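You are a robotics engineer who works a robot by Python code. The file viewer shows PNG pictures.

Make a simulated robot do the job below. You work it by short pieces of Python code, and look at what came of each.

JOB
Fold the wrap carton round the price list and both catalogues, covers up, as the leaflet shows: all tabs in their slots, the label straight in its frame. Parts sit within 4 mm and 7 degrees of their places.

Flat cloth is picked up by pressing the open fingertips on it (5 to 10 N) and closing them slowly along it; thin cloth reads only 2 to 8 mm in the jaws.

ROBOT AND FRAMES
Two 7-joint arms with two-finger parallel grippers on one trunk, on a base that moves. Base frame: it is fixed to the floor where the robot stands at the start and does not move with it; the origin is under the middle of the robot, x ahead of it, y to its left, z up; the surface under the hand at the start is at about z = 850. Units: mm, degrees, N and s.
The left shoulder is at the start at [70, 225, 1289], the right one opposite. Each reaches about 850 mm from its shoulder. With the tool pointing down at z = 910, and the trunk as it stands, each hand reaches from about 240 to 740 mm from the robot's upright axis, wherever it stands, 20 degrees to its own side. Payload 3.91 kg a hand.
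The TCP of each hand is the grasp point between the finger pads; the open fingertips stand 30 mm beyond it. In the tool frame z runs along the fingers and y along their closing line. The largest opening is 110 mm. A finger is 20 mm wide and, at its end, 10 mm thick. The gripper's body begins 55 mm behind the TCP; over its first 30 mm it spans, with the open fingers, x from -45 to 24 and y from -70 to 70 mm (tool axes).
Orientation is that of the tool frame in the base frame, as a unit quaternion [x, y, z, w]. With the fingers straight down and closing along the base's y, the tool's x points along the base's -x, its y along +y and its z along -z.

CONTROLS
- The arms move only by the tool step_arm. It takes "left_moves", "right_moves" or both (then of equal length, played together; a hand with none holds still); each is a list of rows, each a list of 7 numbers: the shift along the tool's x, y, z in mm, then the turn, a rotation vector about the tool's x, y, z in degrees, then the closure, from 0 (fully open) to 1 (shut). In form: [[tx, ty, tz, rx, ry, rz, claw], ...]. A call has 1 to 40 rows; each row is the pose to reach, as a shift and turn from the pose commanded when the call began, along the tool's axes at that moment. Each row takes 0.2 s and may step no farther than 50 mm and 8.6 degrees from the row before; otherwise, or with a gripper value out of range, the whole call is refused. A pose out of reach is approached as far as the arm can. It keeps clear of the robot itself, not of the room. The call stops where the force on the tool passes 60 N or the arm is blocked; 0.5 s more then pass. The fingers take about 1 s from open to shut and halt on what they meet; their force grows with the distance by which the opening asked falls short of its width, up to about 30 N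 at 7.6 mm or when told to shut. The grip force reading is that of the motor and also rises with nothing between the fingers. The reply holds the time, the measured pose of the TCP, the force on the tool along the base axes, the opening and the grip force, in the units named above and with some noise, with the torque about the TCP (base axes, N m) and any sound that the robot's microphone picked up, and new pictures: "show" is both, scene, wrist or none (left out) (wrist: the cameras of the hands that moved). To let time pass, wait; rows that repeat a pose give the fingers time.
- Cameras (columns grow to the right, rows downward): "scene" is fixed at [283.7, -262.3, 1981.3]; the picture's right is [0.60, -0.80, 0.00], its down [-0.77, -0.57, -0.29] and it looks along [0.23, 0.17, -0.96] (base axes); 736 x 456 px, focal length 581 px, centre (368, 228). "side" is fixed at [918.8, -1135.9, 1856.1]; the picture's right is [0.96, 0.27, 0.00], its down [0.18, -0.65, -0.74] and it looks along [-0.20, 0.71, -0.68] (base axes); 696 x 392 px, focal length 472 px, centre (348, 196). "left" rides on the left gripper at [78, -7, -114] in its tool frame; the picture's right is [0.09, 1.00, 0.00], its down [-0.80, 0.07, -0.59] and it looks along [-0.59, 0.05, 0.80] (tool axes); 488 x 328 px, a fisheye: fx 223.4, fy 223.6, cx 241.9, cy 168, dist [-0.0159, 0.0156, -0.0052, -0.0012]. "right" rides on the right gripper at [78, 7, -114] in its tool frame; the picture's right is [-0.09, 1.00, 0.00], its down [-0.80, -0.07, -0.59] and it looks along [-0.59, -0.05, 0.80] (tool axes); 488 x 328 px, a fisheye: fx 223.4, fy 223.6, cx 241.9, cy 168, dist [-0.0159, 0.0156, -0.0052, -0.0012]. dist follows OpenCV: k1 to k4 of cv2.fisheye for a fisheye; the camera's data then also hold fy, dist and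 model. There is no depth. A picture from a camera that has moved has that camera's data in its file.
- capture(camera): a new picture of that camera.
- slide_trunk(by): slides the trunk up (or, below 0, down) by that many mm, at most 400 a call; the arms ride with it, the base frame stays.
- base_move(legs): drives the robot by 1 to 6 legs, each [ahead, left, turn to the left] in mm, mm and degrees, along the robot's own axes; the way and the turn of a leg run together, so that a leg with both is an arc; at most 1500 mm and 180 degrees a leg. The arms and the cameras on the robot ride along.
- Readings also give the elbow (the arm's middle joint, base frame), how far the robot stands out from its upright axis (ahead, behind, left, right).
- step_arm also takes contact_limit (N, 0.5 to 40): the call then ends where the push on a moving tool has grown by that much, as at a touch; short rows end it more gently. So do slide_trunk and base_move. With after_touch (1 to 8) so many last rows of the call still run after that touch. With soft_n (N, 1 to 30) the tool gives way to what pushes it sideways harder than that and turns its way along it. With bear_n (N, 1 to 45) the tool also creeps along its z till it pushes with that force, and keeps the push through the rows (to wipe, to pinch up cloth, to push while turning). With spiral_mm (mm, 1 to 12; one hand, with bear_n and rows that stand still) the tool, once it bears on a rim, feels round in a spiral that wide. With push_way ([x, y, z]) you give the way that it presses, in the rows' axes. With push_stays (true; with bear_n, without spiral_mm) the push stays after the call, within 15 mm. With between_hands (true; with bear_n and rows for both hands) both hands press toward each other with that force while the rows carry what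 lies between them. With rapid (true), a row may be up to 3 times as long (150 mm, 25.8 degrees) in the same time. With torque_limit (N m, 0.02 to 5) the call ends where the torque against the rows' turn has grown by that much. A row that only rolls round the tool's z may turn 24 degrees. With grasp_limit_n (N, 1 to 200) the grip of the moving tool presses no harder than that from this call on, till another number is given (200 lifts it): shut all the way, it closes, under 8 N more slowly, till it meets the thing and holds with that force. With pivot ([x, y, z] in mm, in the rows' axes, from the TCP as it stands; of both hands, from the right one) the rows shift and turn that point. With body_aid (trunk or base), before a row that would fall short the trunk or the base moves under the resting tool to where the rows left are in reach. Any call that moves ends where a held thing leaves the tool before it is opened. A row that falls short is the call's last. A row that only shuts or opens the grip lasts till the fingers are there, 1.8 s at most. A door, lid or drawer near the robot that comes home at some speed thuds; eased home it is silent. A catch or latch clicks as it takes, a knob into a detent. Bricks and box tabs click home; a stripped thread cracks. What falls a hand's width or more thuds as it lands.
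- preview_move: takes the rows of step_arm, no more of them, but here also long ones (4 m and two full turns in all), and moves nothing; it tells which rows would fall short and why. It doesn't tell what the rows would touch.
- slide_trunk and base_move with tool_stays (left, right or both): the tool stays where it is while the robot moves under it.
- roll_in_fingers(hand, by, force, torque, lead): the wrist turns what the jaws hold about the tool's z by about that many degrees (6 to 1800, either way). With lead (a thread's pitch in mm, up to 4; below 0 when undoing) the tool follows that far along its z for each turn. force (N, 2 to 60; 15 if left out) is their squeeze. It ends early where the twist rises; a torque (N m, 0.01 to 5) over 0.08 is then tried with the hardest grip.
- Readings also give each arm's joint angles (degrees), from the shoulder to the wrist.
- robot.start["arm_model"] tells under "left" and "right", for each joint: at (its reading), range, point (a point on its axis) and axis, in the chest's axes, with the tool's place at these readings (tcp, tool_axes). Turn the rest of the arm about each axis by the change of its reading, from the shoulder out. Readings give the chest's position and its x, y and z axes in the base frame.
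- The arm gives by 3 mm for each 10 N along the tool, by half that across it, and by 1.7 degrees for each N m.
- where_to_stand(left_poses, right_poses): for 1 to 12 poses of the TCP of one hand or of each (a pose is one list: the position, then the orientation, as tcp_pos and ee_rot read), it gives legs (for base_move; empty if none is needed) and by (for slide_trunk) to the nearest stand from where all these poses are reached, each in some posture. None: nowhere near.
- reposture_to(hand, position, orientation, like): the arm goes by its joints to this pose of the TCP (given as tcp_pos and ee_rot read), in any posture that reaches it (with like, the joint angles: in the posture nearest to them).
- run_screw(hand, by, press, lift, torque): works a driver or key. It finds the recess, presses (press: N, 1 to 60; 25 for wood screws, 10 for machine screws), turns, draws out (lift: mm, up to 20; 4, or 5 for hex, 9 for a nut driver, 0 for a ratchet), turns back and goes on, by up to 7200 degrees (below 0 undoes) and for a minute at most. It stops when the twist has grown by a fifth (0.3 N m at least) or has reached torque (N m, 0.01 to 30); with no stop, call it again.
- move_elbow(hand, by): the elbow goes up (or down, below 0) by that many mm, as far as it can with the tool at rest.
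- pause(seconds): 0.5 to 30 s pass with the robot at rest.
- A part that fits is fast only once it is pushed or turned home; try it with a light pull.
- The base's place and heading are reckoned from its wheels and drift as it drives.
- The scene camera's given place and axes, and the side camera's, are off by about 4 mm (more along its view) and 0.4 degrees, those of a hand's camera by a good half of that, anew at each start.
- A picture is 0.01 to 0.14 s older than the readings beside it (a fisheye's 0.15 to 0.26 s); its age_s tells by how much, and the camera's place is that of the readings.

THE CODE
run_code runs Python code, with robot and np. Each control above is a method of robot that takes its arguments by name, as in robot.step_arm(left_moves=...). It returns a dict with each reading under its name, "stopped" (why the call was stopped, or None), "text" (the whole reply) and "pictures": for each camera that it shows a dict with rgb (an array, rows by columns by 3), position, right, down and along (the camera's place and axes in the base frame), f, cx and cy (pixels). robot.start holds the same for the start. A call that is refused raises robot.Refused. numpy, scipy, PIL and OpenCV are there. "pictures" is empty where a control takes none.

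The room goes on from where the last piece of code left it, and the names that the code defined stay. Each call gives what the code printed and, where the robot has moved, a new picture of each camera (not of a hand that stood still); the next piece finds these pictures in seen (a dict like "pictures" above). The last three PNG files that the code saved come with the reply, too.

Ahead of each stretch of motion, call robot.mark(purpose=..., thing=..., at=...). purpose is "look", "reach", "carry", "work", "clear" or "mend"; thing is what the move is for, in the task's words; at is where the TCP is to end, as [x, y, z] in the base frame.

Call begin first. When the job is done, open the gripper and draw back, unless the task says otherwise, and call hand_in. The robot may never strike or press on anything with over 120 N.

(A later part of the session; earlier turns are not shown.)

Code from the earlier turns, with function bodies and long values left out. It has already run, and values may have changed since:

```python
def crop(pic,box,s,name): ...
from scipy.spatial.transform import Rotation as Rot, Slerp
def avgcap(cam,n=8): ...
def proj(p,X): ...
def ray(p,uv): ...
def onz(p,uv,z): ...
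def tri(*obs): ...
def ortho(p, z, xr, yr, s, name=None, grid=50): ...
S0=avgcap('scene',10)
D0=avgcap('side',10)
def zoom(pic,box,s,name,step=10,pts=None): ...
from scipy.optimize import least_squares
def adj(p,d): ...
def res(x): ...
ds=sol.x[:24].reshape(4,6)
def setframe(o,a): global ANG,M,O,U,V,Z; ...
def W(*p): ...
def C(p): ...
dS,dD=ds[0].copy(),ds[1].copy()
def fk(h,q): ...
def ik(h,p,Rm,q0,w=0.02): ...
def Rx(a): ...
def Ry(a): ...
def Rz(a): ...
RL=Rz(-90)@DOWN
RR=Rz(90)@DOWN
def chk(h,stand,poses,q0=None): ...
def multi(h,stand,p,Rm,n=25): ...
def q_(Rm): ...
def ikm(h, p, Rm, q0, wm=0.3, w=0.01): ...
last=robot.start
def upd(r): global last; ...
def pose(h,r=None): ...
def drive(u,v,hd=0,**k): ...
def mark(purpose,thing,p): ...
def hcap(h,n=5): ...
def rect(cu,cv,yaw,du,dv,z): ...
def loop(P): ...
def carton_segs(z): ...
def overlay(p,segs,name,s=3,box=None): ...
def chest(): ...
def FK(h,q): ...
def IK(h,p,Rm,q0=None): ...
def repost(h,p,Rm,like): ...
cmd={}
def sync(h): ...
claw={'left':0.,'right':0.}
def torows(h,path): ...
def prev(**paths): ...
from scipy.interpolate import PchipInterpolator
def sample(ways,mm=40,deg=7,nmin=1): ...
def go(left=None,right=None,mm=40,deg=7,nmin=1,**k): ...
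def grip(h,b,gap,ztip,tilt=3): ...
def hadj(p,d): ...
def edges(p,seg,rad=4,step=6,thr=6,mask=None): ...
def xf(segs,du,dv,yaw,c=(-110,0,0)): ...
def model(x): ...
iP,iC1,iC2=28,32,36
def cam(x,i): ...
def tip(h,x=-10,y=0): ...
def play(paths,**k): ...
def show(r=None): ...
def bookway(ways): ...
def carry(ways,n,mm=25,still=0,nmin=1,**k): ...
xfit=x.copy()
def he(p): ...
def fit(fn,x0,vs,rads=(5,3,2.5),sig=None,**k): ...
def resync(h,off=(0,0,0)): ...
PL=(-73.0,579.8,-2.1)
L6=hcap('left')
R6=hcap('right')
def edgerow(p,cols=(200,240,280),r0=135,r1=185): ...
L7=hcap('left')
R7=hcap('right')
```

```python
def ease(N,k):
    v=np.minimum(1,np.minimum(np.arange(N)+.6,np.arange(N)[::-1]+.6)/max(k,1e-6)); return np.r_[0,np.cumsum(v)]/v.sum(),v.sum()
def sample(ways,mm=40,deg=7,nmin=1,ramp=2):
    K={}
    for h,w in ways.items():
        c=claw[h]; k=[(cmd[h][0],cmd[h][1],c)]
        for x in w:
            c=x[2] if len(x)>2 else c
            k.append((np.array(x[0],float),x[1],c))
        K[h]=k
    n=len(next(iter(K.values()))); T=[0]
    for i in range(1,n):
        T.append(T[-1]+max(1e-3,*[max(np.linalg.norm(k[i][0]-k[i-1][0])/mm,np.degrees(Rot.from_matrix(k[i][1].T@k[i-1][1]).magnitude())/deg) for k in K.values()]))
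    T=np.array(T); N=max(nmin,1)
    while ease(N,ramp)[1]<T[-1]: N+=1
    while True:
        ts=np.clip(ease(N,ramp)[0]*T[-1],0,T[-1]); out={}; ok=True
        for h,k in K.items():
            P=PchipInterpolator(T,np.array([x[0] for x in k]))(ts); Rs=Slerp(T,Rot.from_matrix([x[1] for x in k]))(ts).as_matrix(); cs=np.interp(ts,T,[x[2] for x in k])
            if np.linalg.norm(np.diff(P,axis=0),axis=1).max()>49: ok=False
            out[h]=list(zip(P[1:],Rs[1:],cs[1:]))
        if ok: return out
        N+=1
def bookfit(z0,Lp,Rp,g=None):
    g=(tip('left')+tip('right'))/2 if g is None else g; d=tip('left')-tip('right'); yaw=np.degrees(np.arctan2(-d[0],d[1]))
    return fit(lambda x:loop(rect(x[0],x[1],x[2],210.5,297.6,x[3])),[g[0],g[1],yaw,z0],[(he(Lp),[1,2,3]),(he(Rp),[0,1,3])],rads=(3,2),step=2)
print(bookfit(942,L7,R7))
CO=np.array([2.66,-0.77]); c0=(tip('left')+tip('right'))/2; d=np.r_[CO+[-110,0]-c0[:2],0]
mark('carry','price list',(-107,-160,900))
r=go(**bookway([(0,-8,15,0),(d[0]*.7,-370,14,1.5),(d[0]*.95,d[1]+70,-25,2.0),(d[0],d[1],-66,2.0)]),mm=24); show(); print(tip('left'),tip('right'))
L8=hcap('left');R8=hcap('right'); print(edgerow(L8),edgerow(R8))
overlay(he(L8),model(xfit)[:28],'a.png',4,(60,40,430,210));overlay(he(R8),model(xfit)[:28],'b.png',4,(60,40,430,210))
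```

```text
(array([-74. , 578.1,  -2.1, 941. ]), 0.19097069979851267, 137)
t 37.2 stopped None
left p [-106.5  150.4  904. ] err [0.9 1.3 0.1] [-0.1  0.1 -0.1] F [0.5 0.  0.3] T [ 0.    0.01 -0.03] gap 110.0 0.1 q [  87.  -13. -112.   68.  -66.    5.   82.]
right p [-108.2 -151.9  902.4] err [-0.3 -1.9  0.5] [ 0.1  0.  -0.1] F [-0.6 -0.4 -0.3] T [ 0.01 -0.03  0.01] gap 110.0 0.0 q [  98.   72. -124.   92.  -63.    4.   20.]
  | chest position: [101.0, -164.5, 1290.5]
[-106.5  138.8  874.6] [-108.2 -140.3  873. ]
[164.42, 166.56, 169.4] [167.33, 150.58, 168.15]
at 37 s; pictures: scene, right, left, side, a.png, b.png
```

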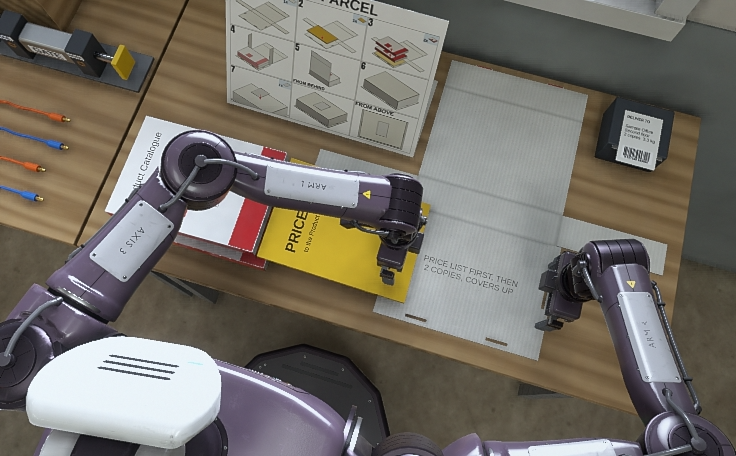

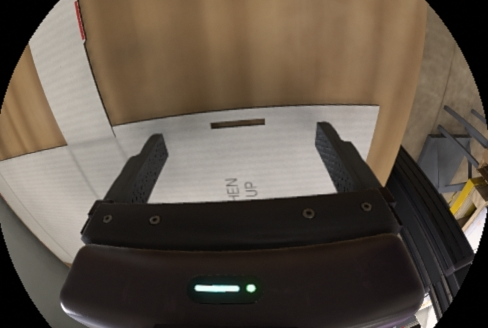

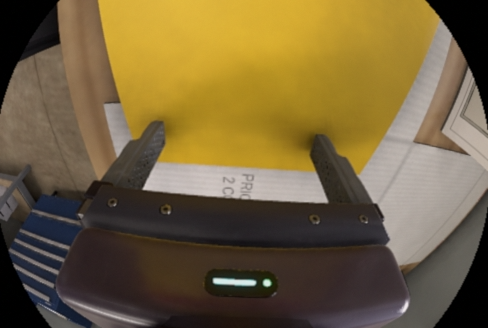

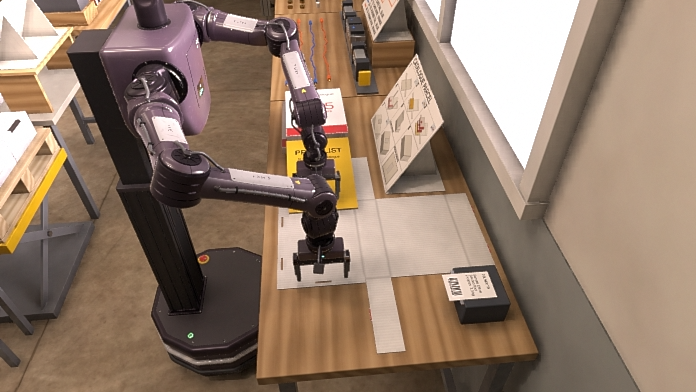

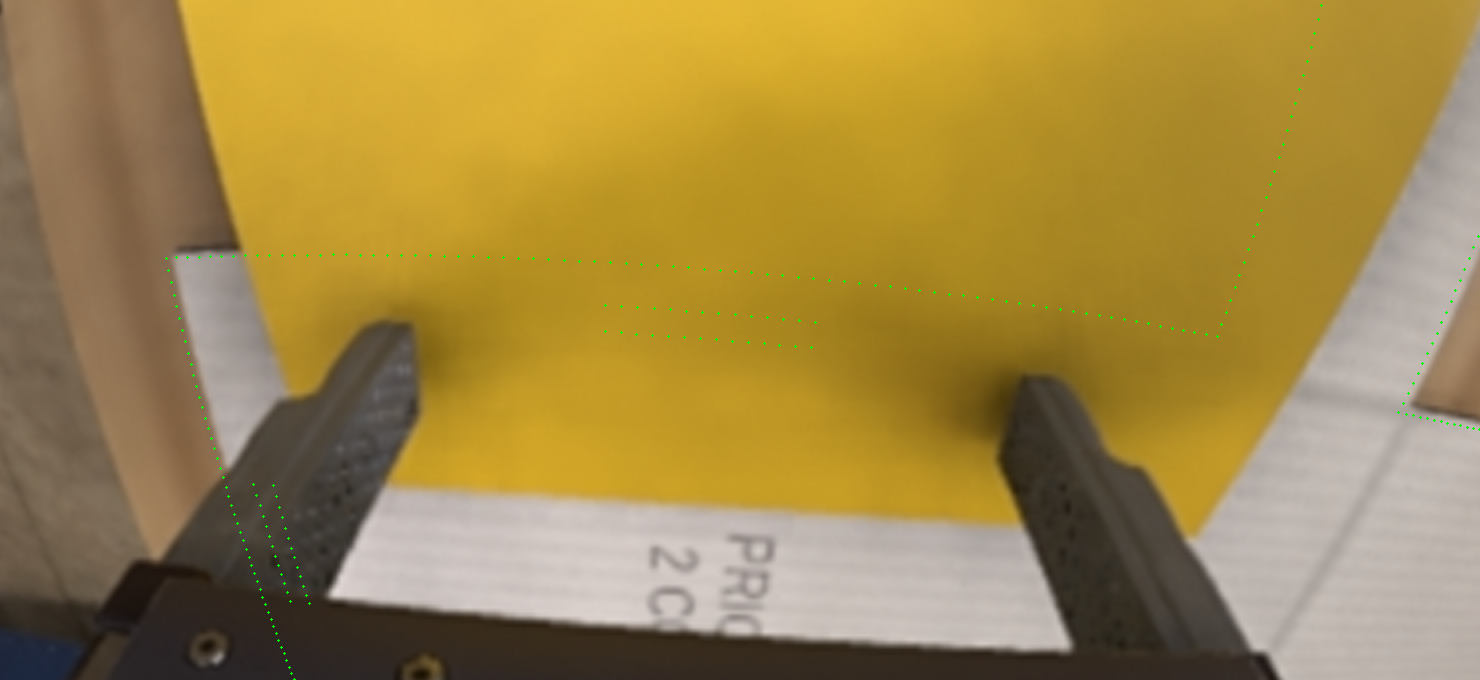

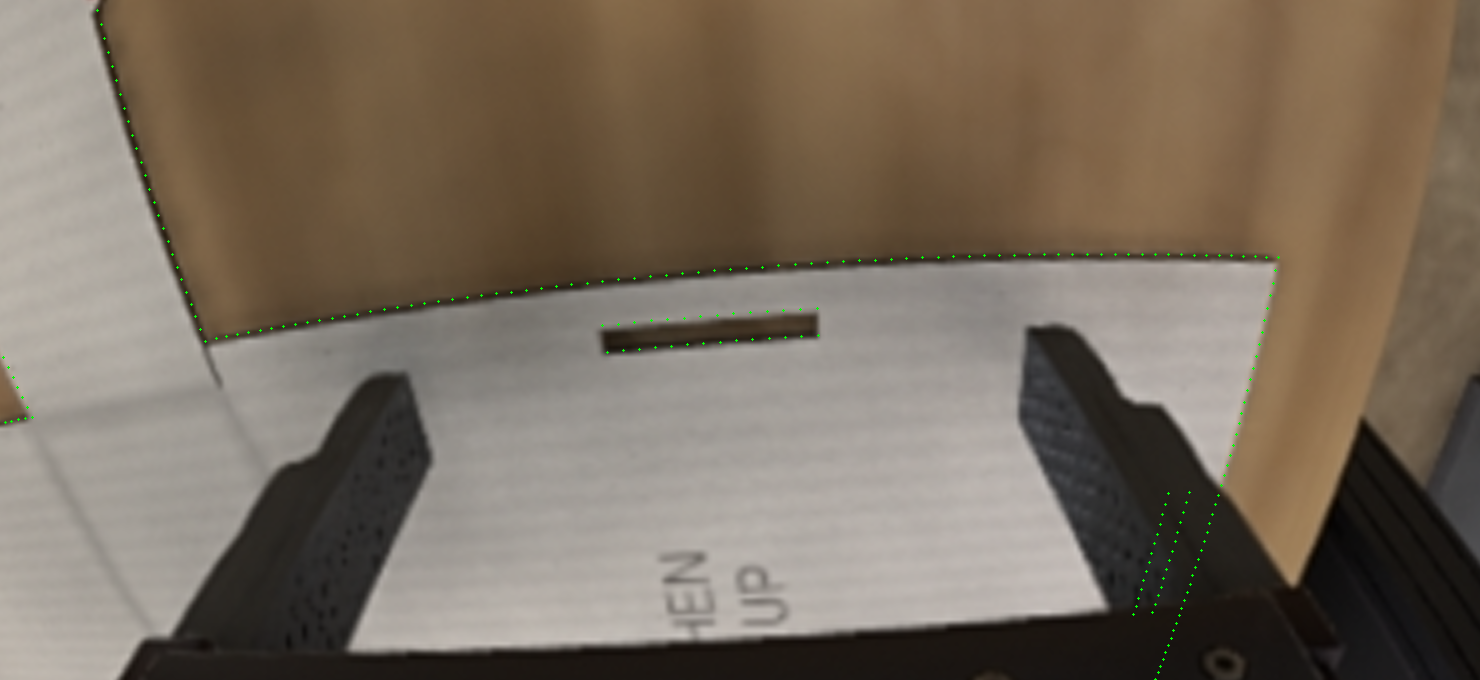

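```python
print(last['text'])
def fcap(n=6): return adj(avgcap('scene',n),dS),adj(avgcap('side',n),dD)
S2,D2=fcap()
zoom(S2,(220,130,450,330),6,'a.png');zoom(D2,(260,90,400,230),9,'b.png')
for z in(861.5,): print(C(onz(he(L8),(60+1197/4,40+536/4),z)),C(onz(he(L8),(60+390/4,40+486/4),z)))
b,e,n=fit(lambda x:loop(rect(x[0],x[1],x[2],210.5,297.6,x[3])),[-92,245,1.5,861.5],[(he(L8),[0,1,3])],rads=(8,5,3,2),step=3)
print(b,e,n); overlay(he(L8),loop(rect(*b[:3],210.5,297.6,b[3])),'c.png',4,(60,0,460,210))
```

```text
time_s: 37.2
left_tcp_pos: [548.8, -136.4, 904.0]
left_ee_rot: [0.571, 0.821, -0.016, 0.022]
left_force: [0.5, 0.2, 0.3]
left_wrist_torque: [0.0, 0.01, -0.03]
left_finger_gap: 110.0
left_grasp_force: 0.1
left_joint angles: [87.1, -12.6, -111.6, 68.1, -66.2, 5.4, 82.0]
left_elbow: [378.6, 95.0, 1267.6]
right_tcp_pos: [653.2, -420.1, 902.4]
right_ee_rot: [0.821, -0.571, -0.022, -0.015]
right_force: [-0.4, -0.6, -0.3]
right_wrist_torque: [0.02, -0.02, 0.01]
right_finger_gap: 110.0
right_grasp_force: 0.0
right_joint angles: [98.1, 72.3, -123.8, 92.2, -62.7, 4.2, 19.9]
right_elbow: [439.8, -574.2, 1293.7]
left joints allow a turn about the tool's z of: [100.0, -100.0]
right joints allow a turn about the tool's z of: [150.0, -190.0]
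trunk travel left (down, up): [-785.0, 155.0]
robot x, y, heading: [91.5, -164.0, 20.8]
stands out: [504.0, 265.0, 288.0, 576.0]
chest position: [101.0, -164.5, 1290.5]
chest axes: [[0.9354, 0.3535, -0.0041], [-0.3535, 0.9354, 0.0024], [0.0047, -0.0008, 1.0]]
[ 16.2 111.9 861.5] [-178.2  109.   861.5]
[-92.4 256.2   0.2 869.8] 0.18945830175024167 50
at 37 s; pictures: a.png, b.png, c.png
```

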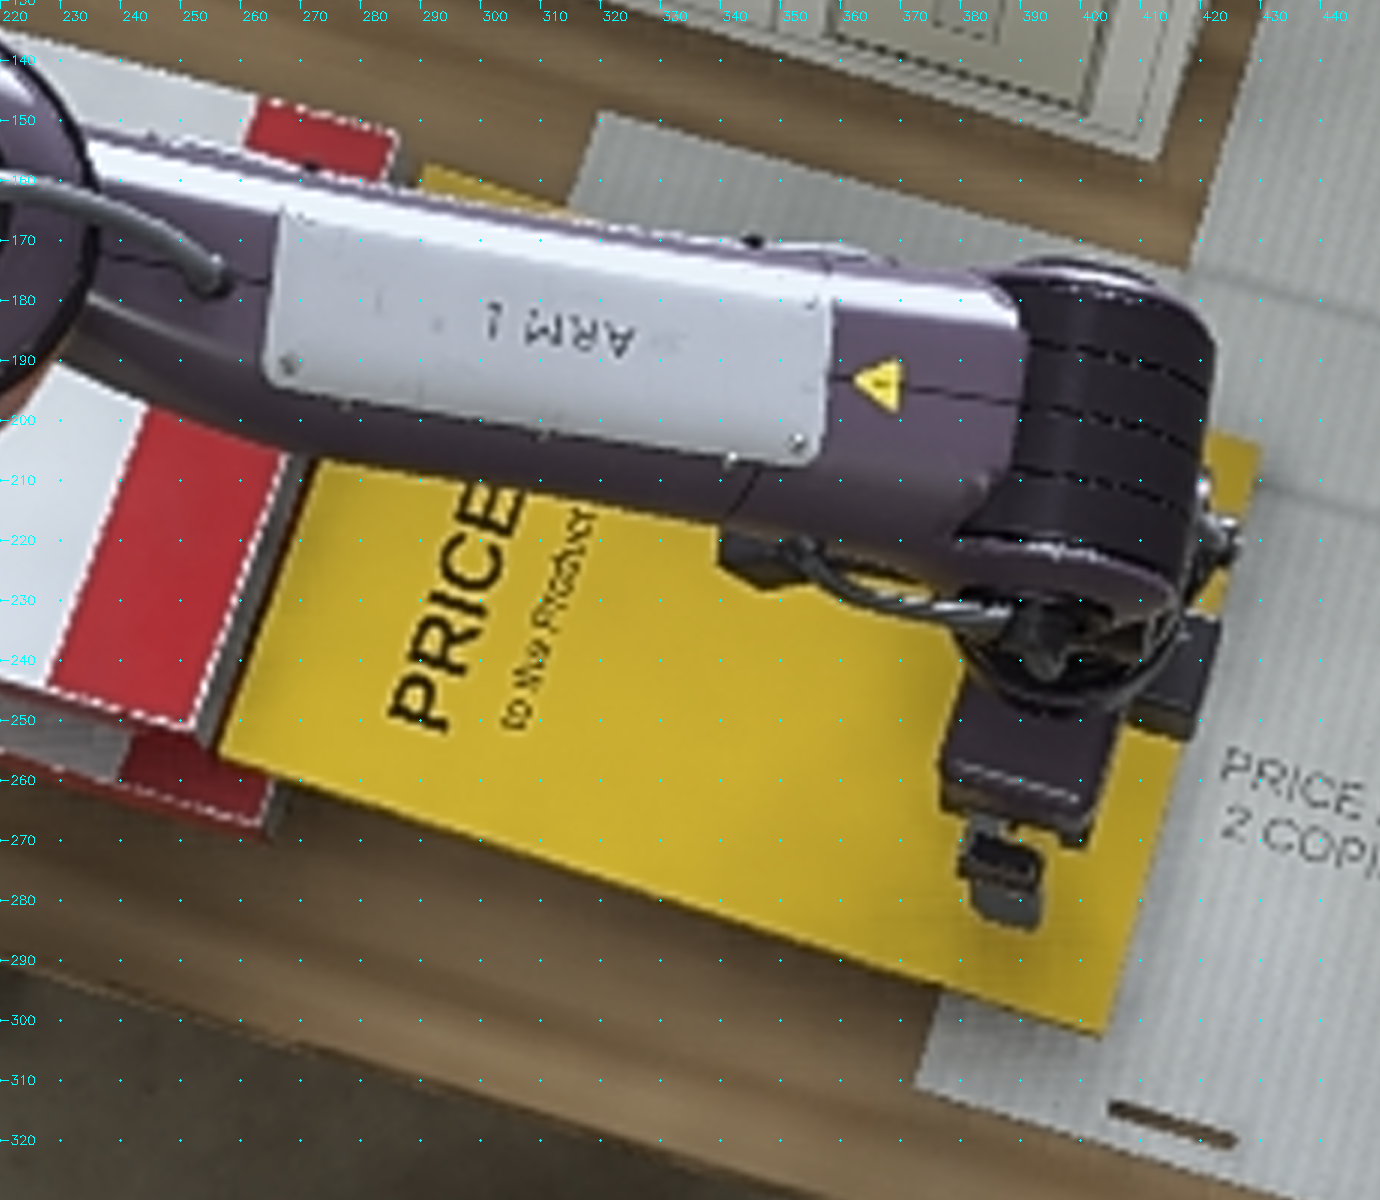

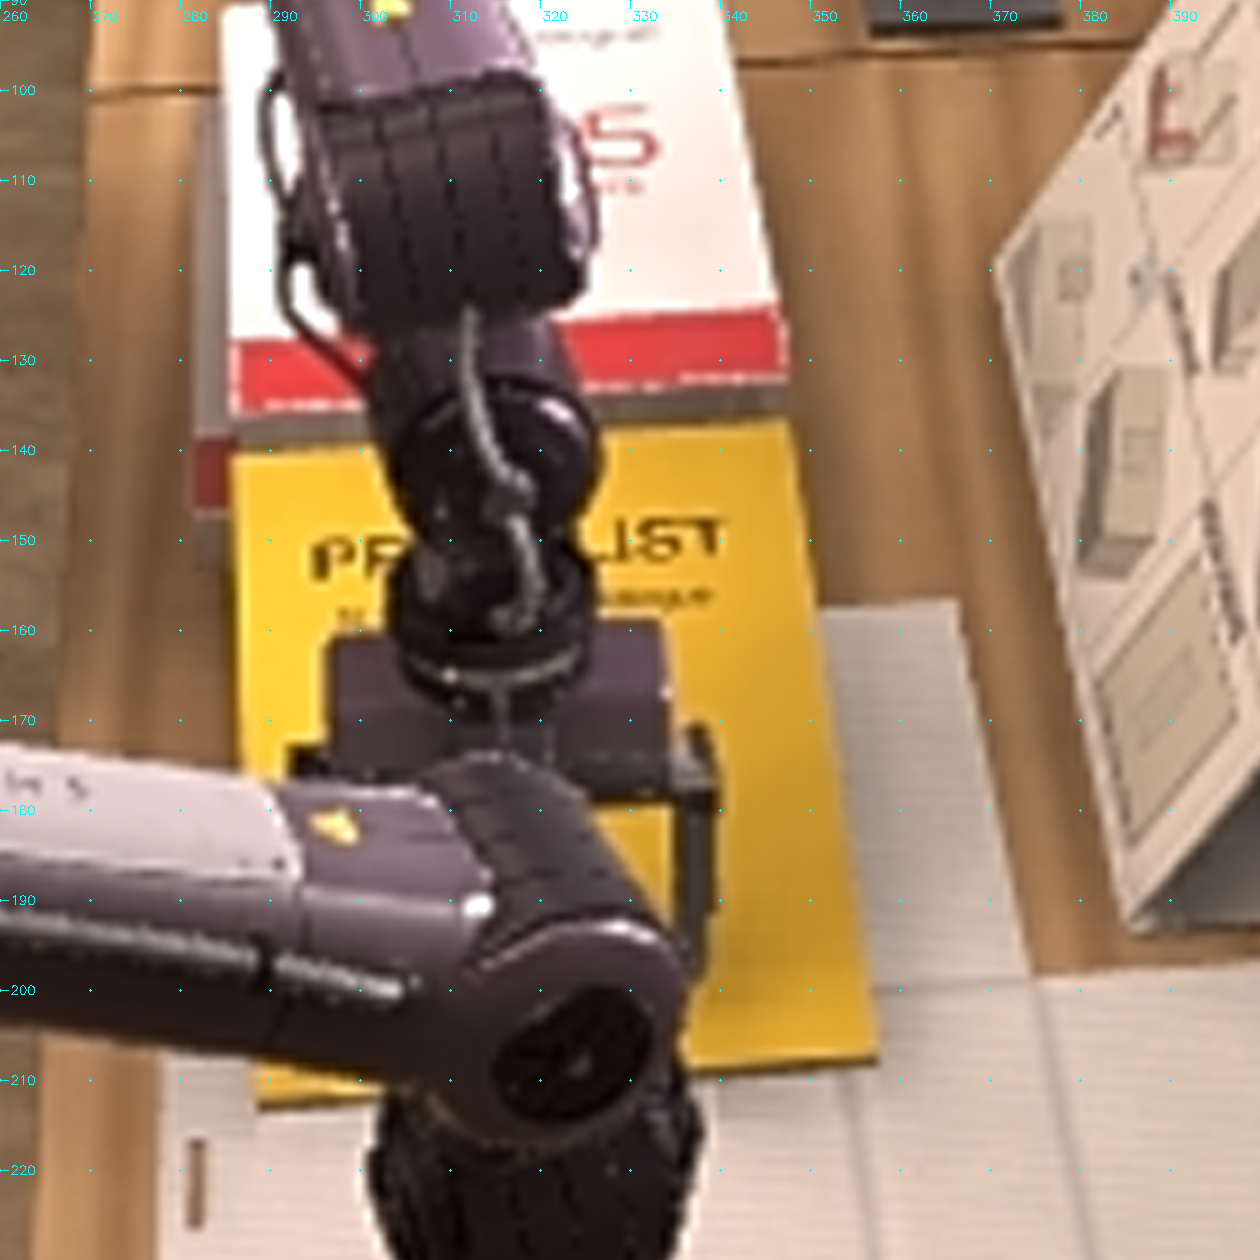

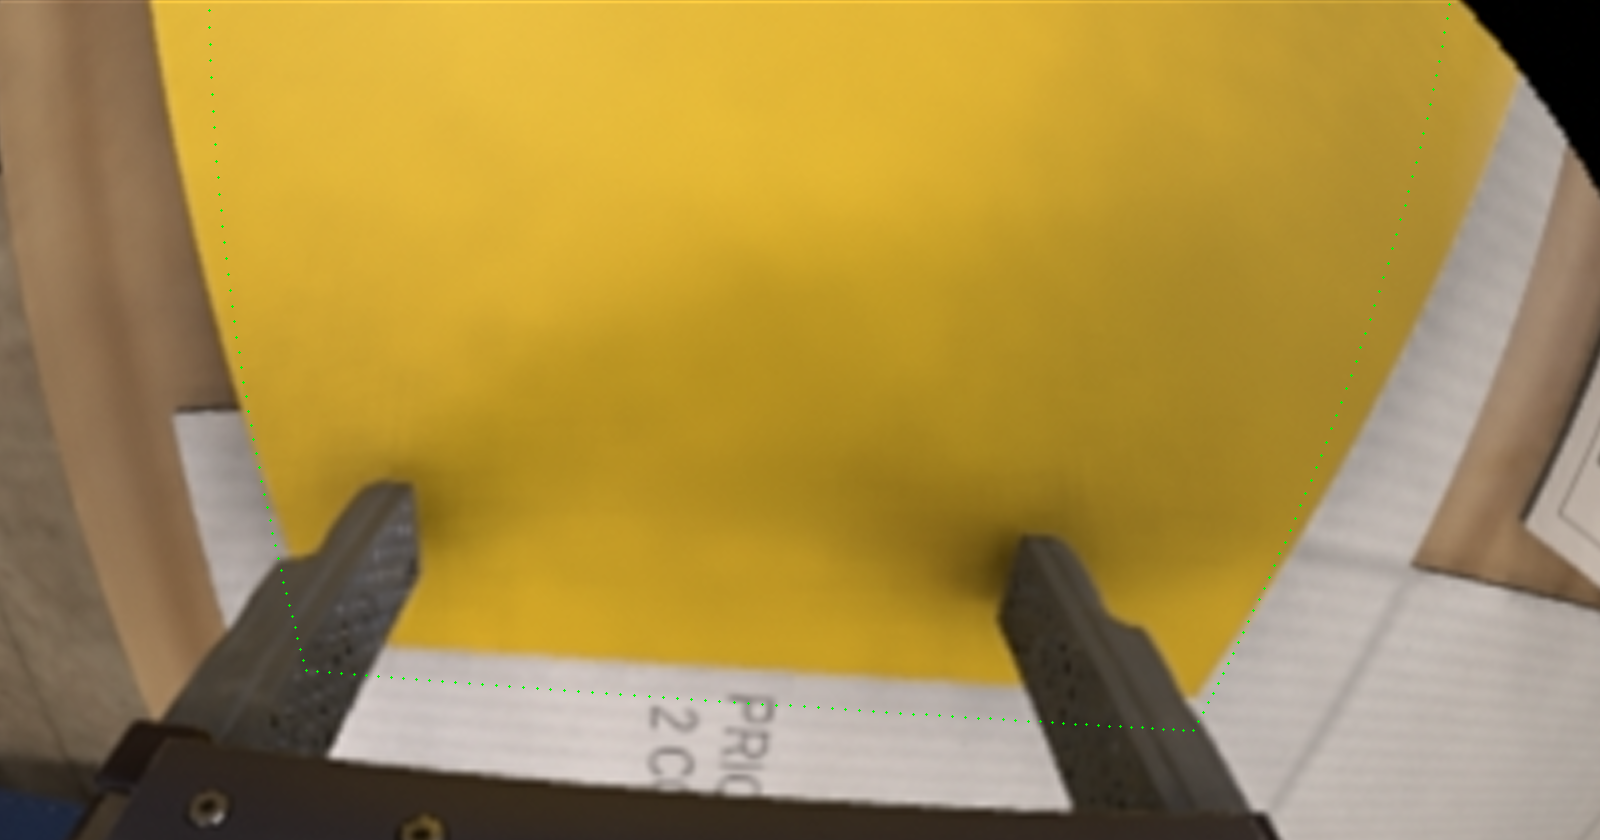

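```python
def fitcam(p,d0,sg,ids):
    d=d0.copy()
    for rad in(3,2):
        E=[(j,edges(adj(p,d),sg[j],rad,step=5)) for j in ids]
        E=[(j,np.array([a[0] for a in e]),np.array([a[1] for a in e]),np.array([a[2] for a in e])) for j,e in E if e]
        s=least_squares(lambda d:np.concatenate([((proj(adj(p,d),W(sg[j][0]+(sg[j][1]-sg[j][0])*t[:,None]))-q)*n).sum(1)/.4 for j,t,q,n in E]+[d/[4,4,4,.4,.4,.4]]),d,loss='cauchy'); d=s.x
    print(d.round(2).tolist(),np.median(abs(s.fun))*.4); return d
sg=model(xfit); sh=np.r_[M@np.array([2.5,0,-2.7]),0,0,0]
dS=fitcam(S0,ds[0]+sh,sg,list(range(10))+[iP,iP+2,iP+3]); dD=fitcam(D0,ds[1]+sh,sg,[0,1,2,3,5,6,7,8,9,10,11,iP+1,iP+2,iP+3])
S2,D2=fcap()
def ramp(x):
    Rm=Rz(x[2])@Rx(x[4]); return loop([np.array([x[0],x[1],x[3]])+Rm@np.array([a*105.2,b*148.7,0]) for a,b in((-1,-1),(1,-1),(1,1),(-1,1))])
b,e,n=fit(ramp,[-90,256,.6,888,10.5],[(he(L8),[0,1,3]),(S2,[0,2,3]),(D2,[1,2,3])],rads=(5,3,2),step=3); print(b,e,n); print([s[0] for s in ramp(b)]); RAMP=b
overlay(he(L8),ramp(b),'c.png',4,(60,0,460,210));overlay(S2,ramp(b)+sg[:28]+sg[32:],'a.png',4,(80,100,460,340))
```

```text
[0.75, -5.84, 0.76, 0.11, -0.11, 0.26] 0.1252359814433307
[-3.75, -2.69, -0.64, 0.05, 0.03, -0.33] 0.12127401135760706
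[-94.6 255.4   0.7 888.1  10.7] 0.11027425213963678 481
[array([-198.1,  108. ,  860.5]), array([ 12.3, 110.5, 860.5]), array([  8.9, 402.7, 915.8]), array([-201.5,  400.2,  915.8])]
at 37 s; pictures: c.png, a.png
```

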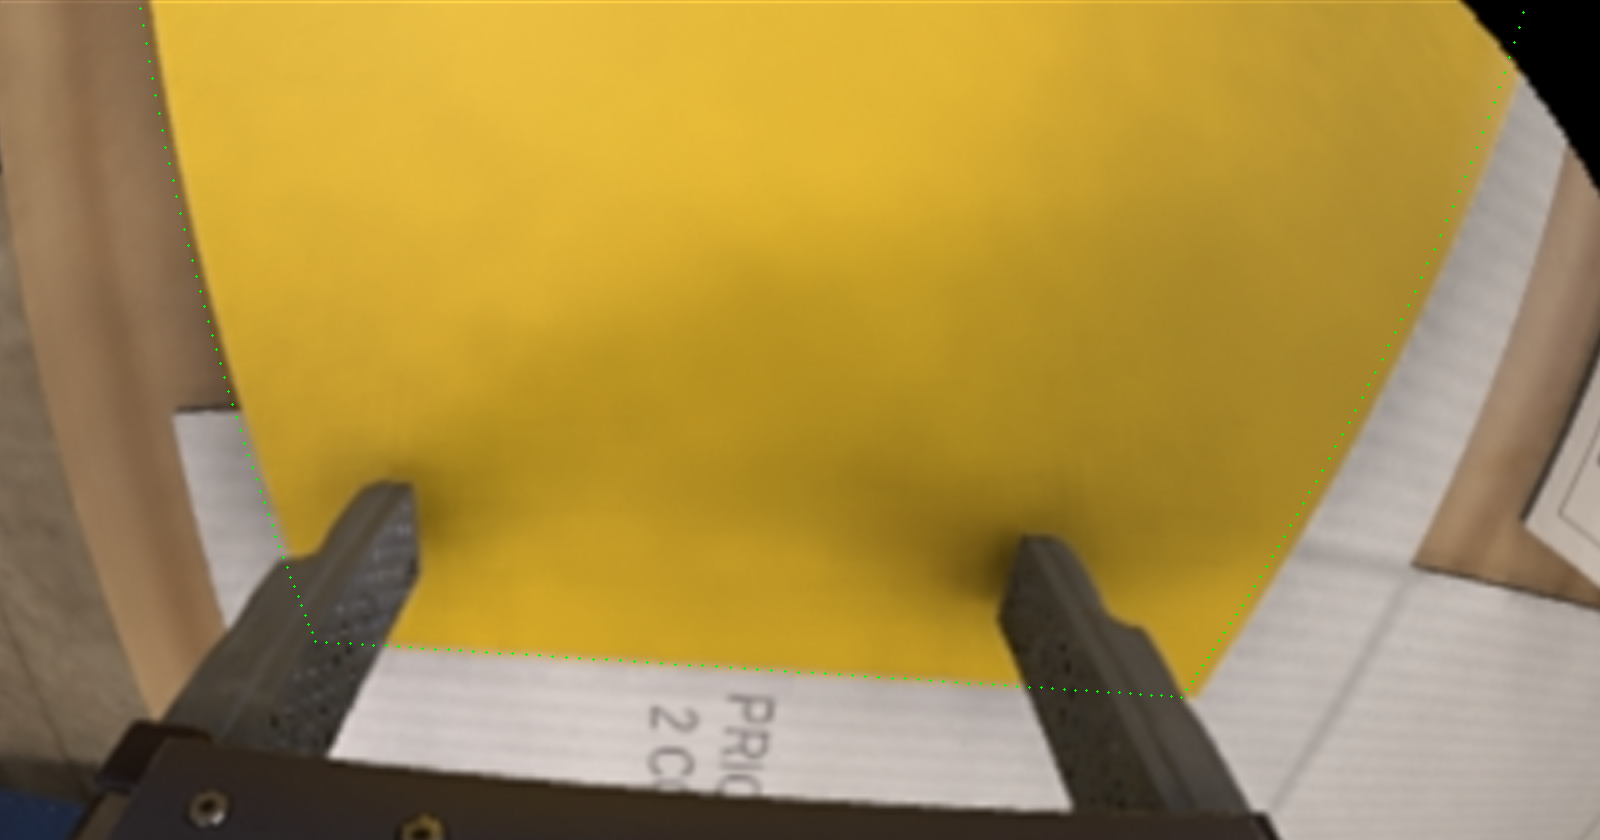

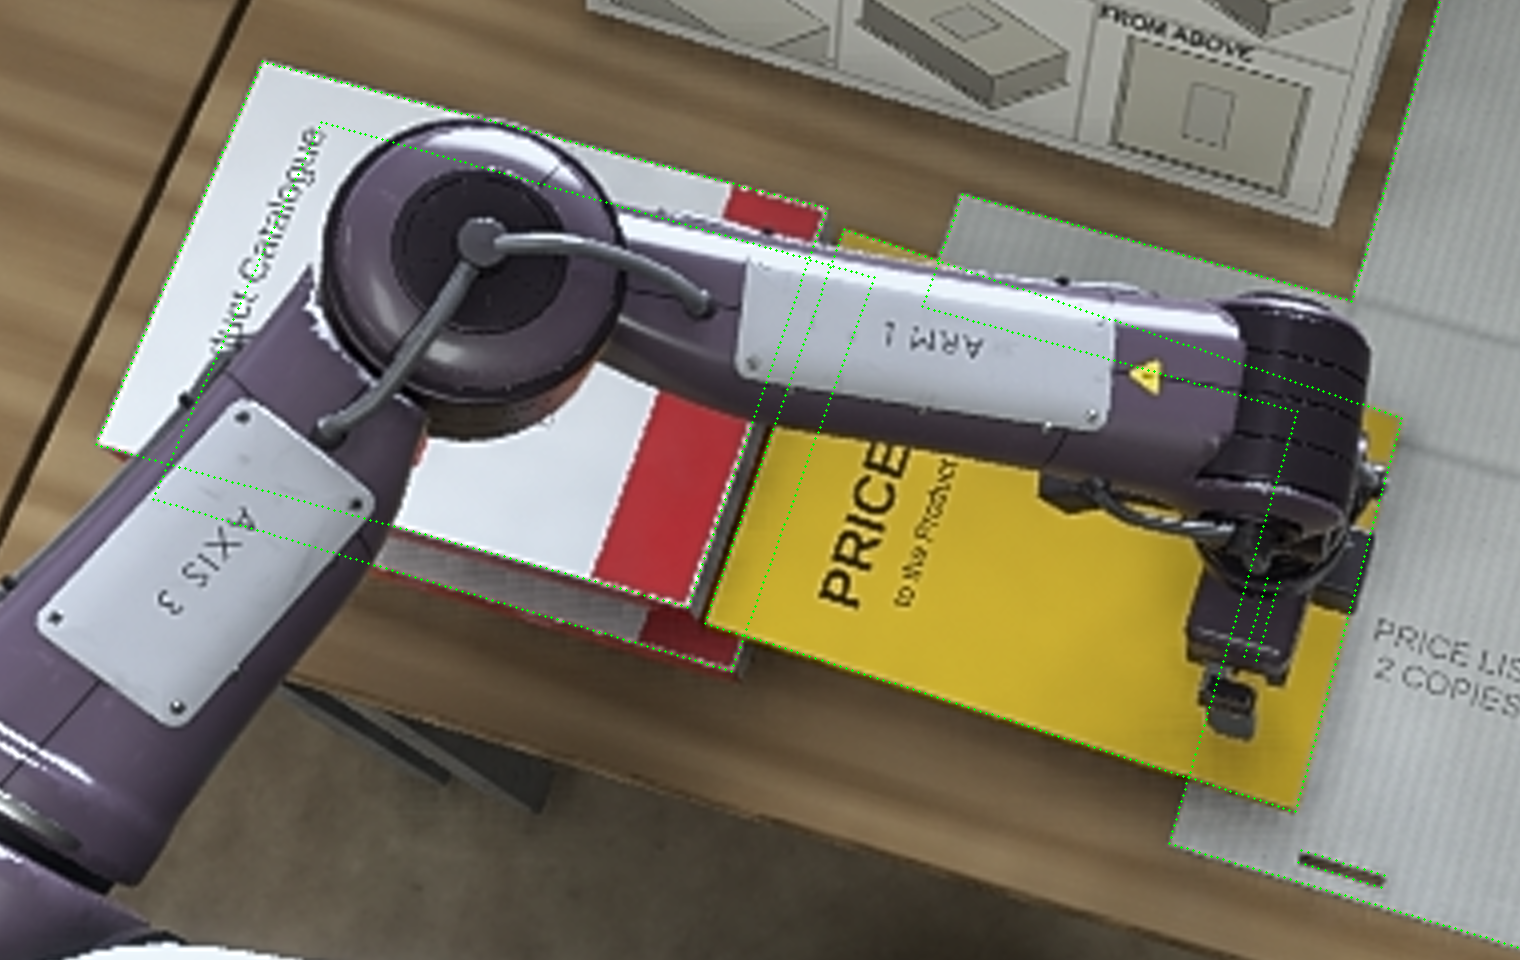

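```python
def tipat(h,u,v,z,yaw=0,tilt=3):
    Rm=Rz(yaw)@(Rx(-tilt)@RL if h=='left' else Rx(tilt)@RR); return np.array([u,v,z])-Rm@np.array([-10,0,30.]),Rm
mark('mend','price list',tipat('left',-96,408,906)[0])
r=go(left=[tipat('left',-105,155,900),tipat('left',-97,340,935,.7),tipat('left',-96,380,922,1)],
     right=[tipat('right',-105,-120,885),tipat('right',-95,60,880,.7),tipat('right',-93,104,866,.7)],mm=40); show(); print(tip('left'),tip('right'))
r=go(left=[tipat('left',-96,412,921.5,1)],mm=8); show(); print(tip('left'),tip('right'))
```

```text
t 40.1 stopped None
left p [-97.2 392.8 950. ] err [-1.   1.2 -1.4] [-0.1  0.1 -0.3] F [ 0.4 -0.   0.5] T [-0.02  0.01 -0.02] gap 110.0 0.1 q [  97.   32. -114.  104.  -66.    2.   72.]
right p [-91.7  92.9 894.9] err [ 1.2  0.4 -0.5] [-0.   0.1  0.1] F [ 0.7 -0.1 -0.7] T [ 0.02 -0.01 -0.02] gap 110.0 0.0 q [  90.   44. -116.  101.  -62.   -3.   56.]
  | chest position: [98.9, -161.3, 1293.8]
[-97.1 381.1 920.6] [-91.9 104.4 865.5]
t 41.8 stopped None
left p [-96.2 421.1 952. ] err [ 0.  -2.5  1.1] [-0.3  0.1 -0.4] F [ 0.8 -5.3 -0.3] T [-0.09  0.01 -0.29] gap 110.0 0.1 q [  98.   37. -114.  106.  -66.    2.   68.]
right p [-92.9  91.9 894.4] err [-0.1 -0.6 -1. ] [-0.   0.1  0.1] F [0.  0.4 0.5] T [ 0.04 -0.01  0.  ] gap 110.0 0.1 q [  90.   44. -116.  102.  -62.   -4.   56.]
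  | chest position: [101.1, -163.3, 1293.2]
[-96.1 409.4 922.6] [-93.1 103.4 865. ]
at 42 s; pictures: scene, right, left, side
```

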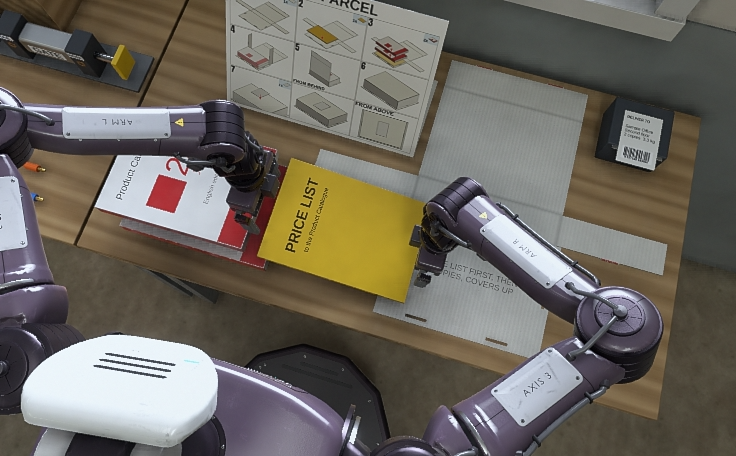

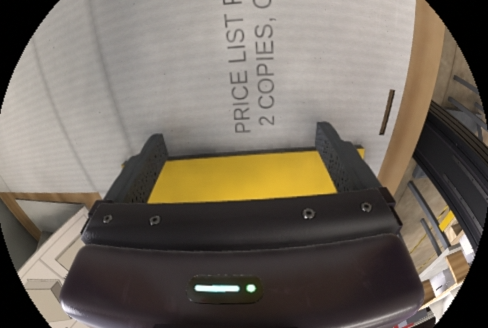

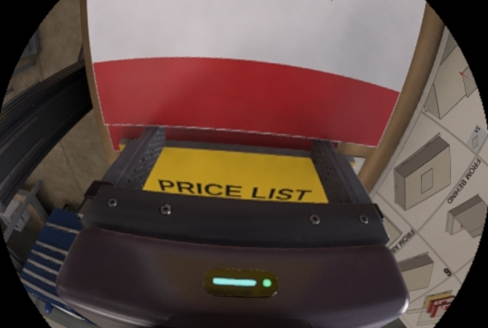

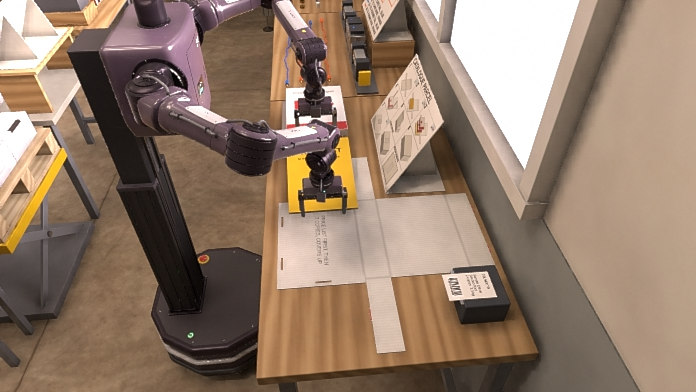

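```python
r=go(left=[tipat('left',-96,406,917,.7),tipat('left',-96,405.5,906.8,.7)],right=[tipat('right',-93,104,862,.7),tipat('right',-93,104,858.5,.7)],mm=7); show(); print(tip('left'),tip('right'))
r=go(right=[tipat('right',-93,104,851,.7)],mm=2,contact_limit=2.5); show(); print(tip('left'),tip('right'),tip('right',10))
L9=hcap('left');R9=hcap('right');zoom(L9,(90,90,400,210),5,'a.png');zoom(R9,(90,90,400,210),5,'b.png')
```

```text
t 43.1 stopped None
left p [-96.6 417.6 936.1] err [-0.5  0.6 -0.1] [-0.1  0.1 -0. ] F [-0.9 -0.2  0.2] T [ 0.01 -0.01 -0.01] gap 110.0 0.1 q [  96.   36. -115.  105.  -65.    0.   68.]
right p [-93.3  90.4 887.2] err [-0.4 -2.1 -0.7] [0.  0.3 0.1] F [-0.5 -0.3 -0.7] T [0.03 0.01 0.  ] gap 110.0 0.0 q [  89.   44. -116.  101.  -61.   -4.   55.]
  | chest position: [100.3, -161.7, 1293.2]
[-96.5 406.  906.7] [-93.6 101.9 857.8]
t 44.7 stopped stopped in row 6 (right hand): the force on the tool changed by as much as was asked; the commanded pose now lies on the row's line, as far along as the tool got
left p [-96.7 417.7 936.2] err [-0.6  0.6 -0. ] [-0.2  0.2 -0.1] F [ 0.5  0.1 -1.1] T [-0.03 -0.01  0.01] gap 110.0 0.0 q [  96.   36. -115.  105.  -65.    0.   68.]
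right p [-92.   91.9 883.7] err [ 0.9 -0.5 -0.8] [-0.   0.1  0.1] F [-0.4 -0.4 -0.4] T [ 0.02 -0.02  0.01] gap 110.0 0.0 q [  89.   43. -116.  100.  -61.   -4.   55.]
  | chest position: [100.3, -161.7, 1293.1]
[-96.7 406.  906.8] [-92.2 103.5 854.3] [-91.9  83.5 853.2]
at 45 s; pictures: scene, right, left, side, a.png, b.png
```

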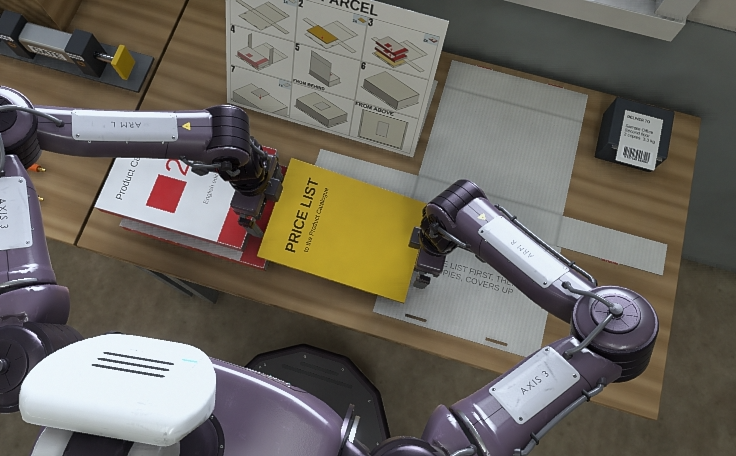

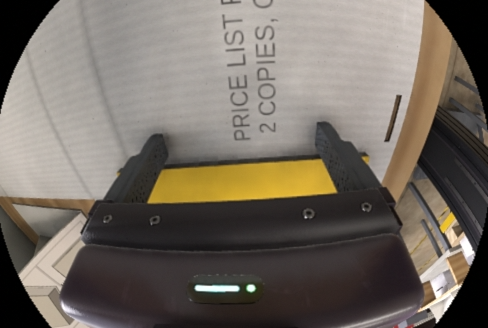

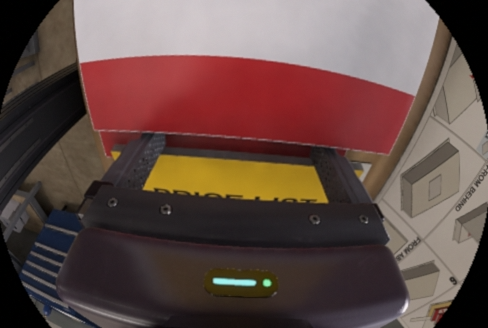

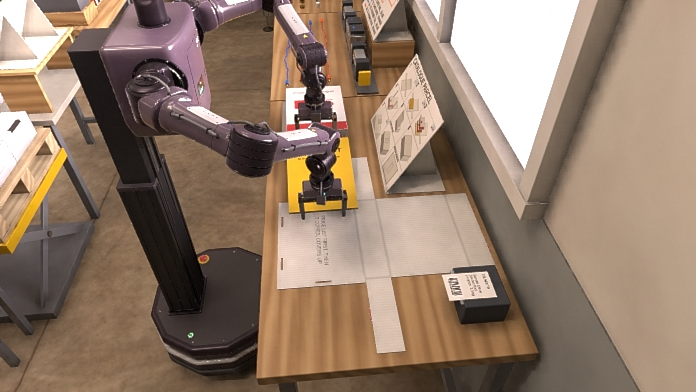

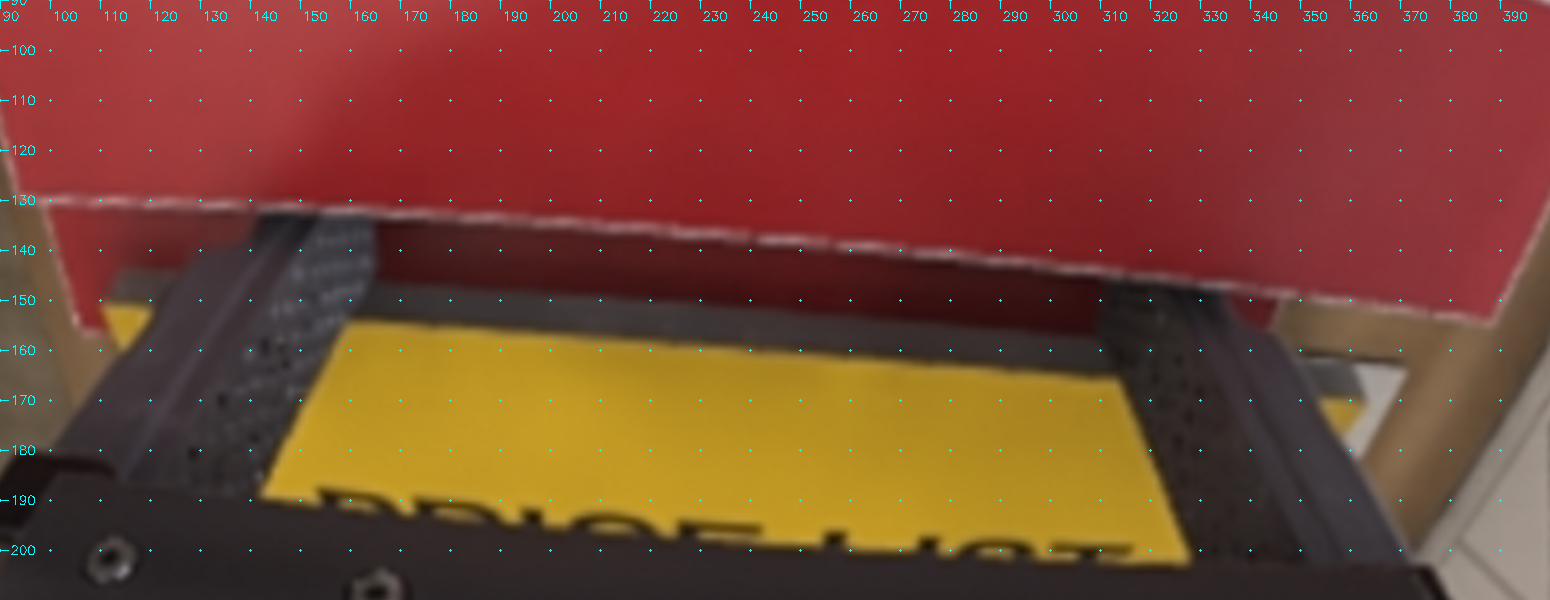

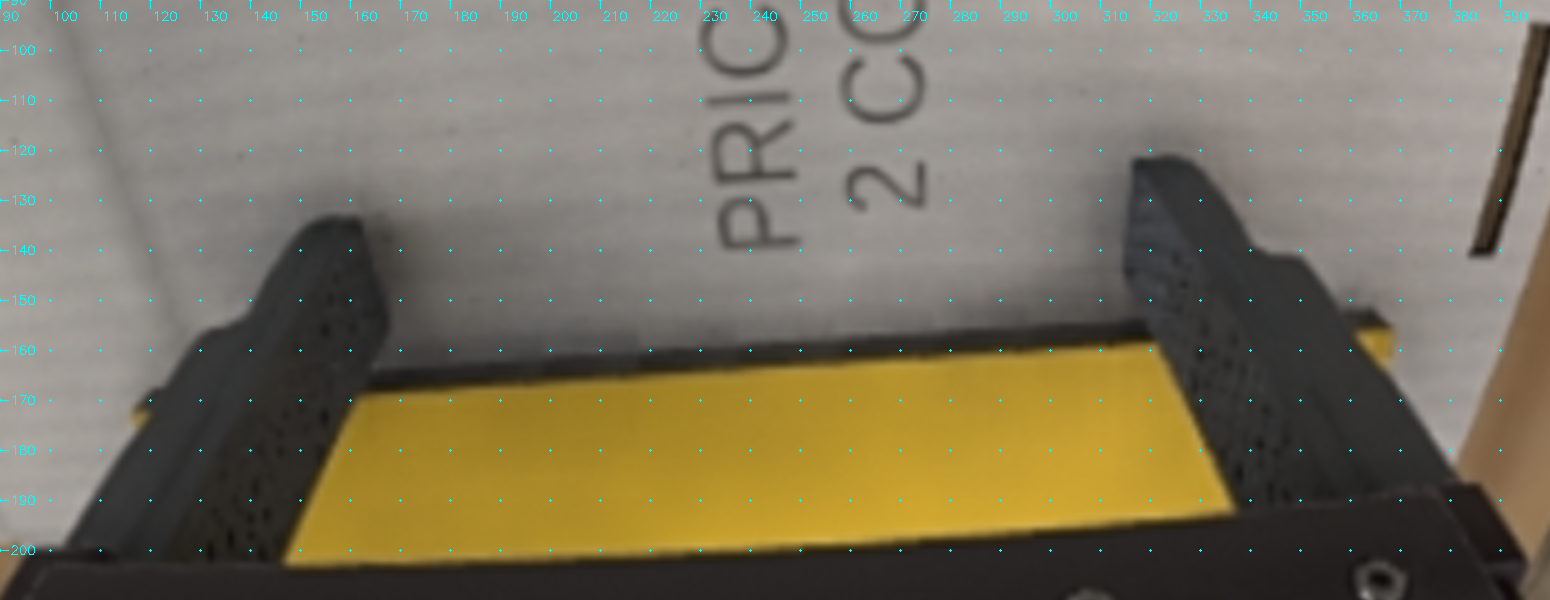

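```python
r=go(left=[tipat('left',-96,396,907.5,.7)],right=[tipat('right',-93,116.5,856.5,.7)],nmin=4); show(); print(tip('left'),tip('right'))
mark('carry','price list',(-107,-160,885))
r=go(**bookway([(0,-3,7,0)]),nmin=3); show(); print(tip('left'),tip('right'))
L9=hcap('left');R9=hcap('right');zoom(L9,(90,90,400,210),5,'a.png');zoom(R9,(90,90,400,210),5,'b.png')
def yrow(p,cols=(190,240,290)):
    im=p['rgb'].astype(float); out=[]
    for c in cols:
        pr=(im[135:190,c-3:c+4,0]-im[135:190,c-3:c+4,2]).mean(1); g=np.diff(pr); i=np.argmax(g); w=g[i-1:i+2]; out.append(round(float(135+i+.5+(w[2]-w[0])/w.sum()),2))
    return out
print(yrow(L9),yrow(R9),'before',yrow(L7),yrow(R7))
```

```text
t 45.9 stopped None
left p [-96.5 412.6 938. ] err [-0.3  5.   1.1] [ 0.8  0.3 -0.1] F [ 0.1 11.7  1.4] T [ 0.33  0.03 -0.04] gap 110.0 0.1 q [  96.   34. -114.  104.  -66.    0.   69.]
right p [-93.2  97.1 884.7] err [-0.4 -7.9 -1.2] [-1.1  0.2 -0. ] F [ -0.7 -13.8  -0.6] T [-0.29 -0.13  0.03] gap 110.0 0.0 q [  88.   42. -116.  100.  -62.   -5.   57.]
  | chest position: [99.6, -162.4, 1294.0]
[-96.5 401.4 908.4] [-93.5 108.1 855.1]
t 46.9 stopped None
left p [-96.1 410.2 943.6] err [ 0.1  5.6 -0.3] [ 0.8  0.3 -0.1] F [-0.1 12.3  2.7] T [ 0.33  0.02 -0.05] gap 110.0 0.0 q [  96.   34. -114.  104.  -67.    1.   70.]
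right p [-93.6  95.2 889.9] err [-0.7 -6.7 -3. ] [-1.1  0.2 -0. ] F [  0.3 -11.8  -3.9] T [-0.35 -0.14  0.03] gap 110.0 0.0 q [  89.   42. -115.  101.  -63.   -5.   57.]
  | chest position: [100.0, -161.9, 1293.9]
[-96.1 399.1 914. ] [-93.8 106.2 860.3]
[145.48, 149.42, 153.59] [157.66, 154.38, 151.35] before [147.48, 150.63, 154.64] [156.48, 152.63, 149.64]
at 47 s; pictures: scene, right, left, side, a.png, b.png
```

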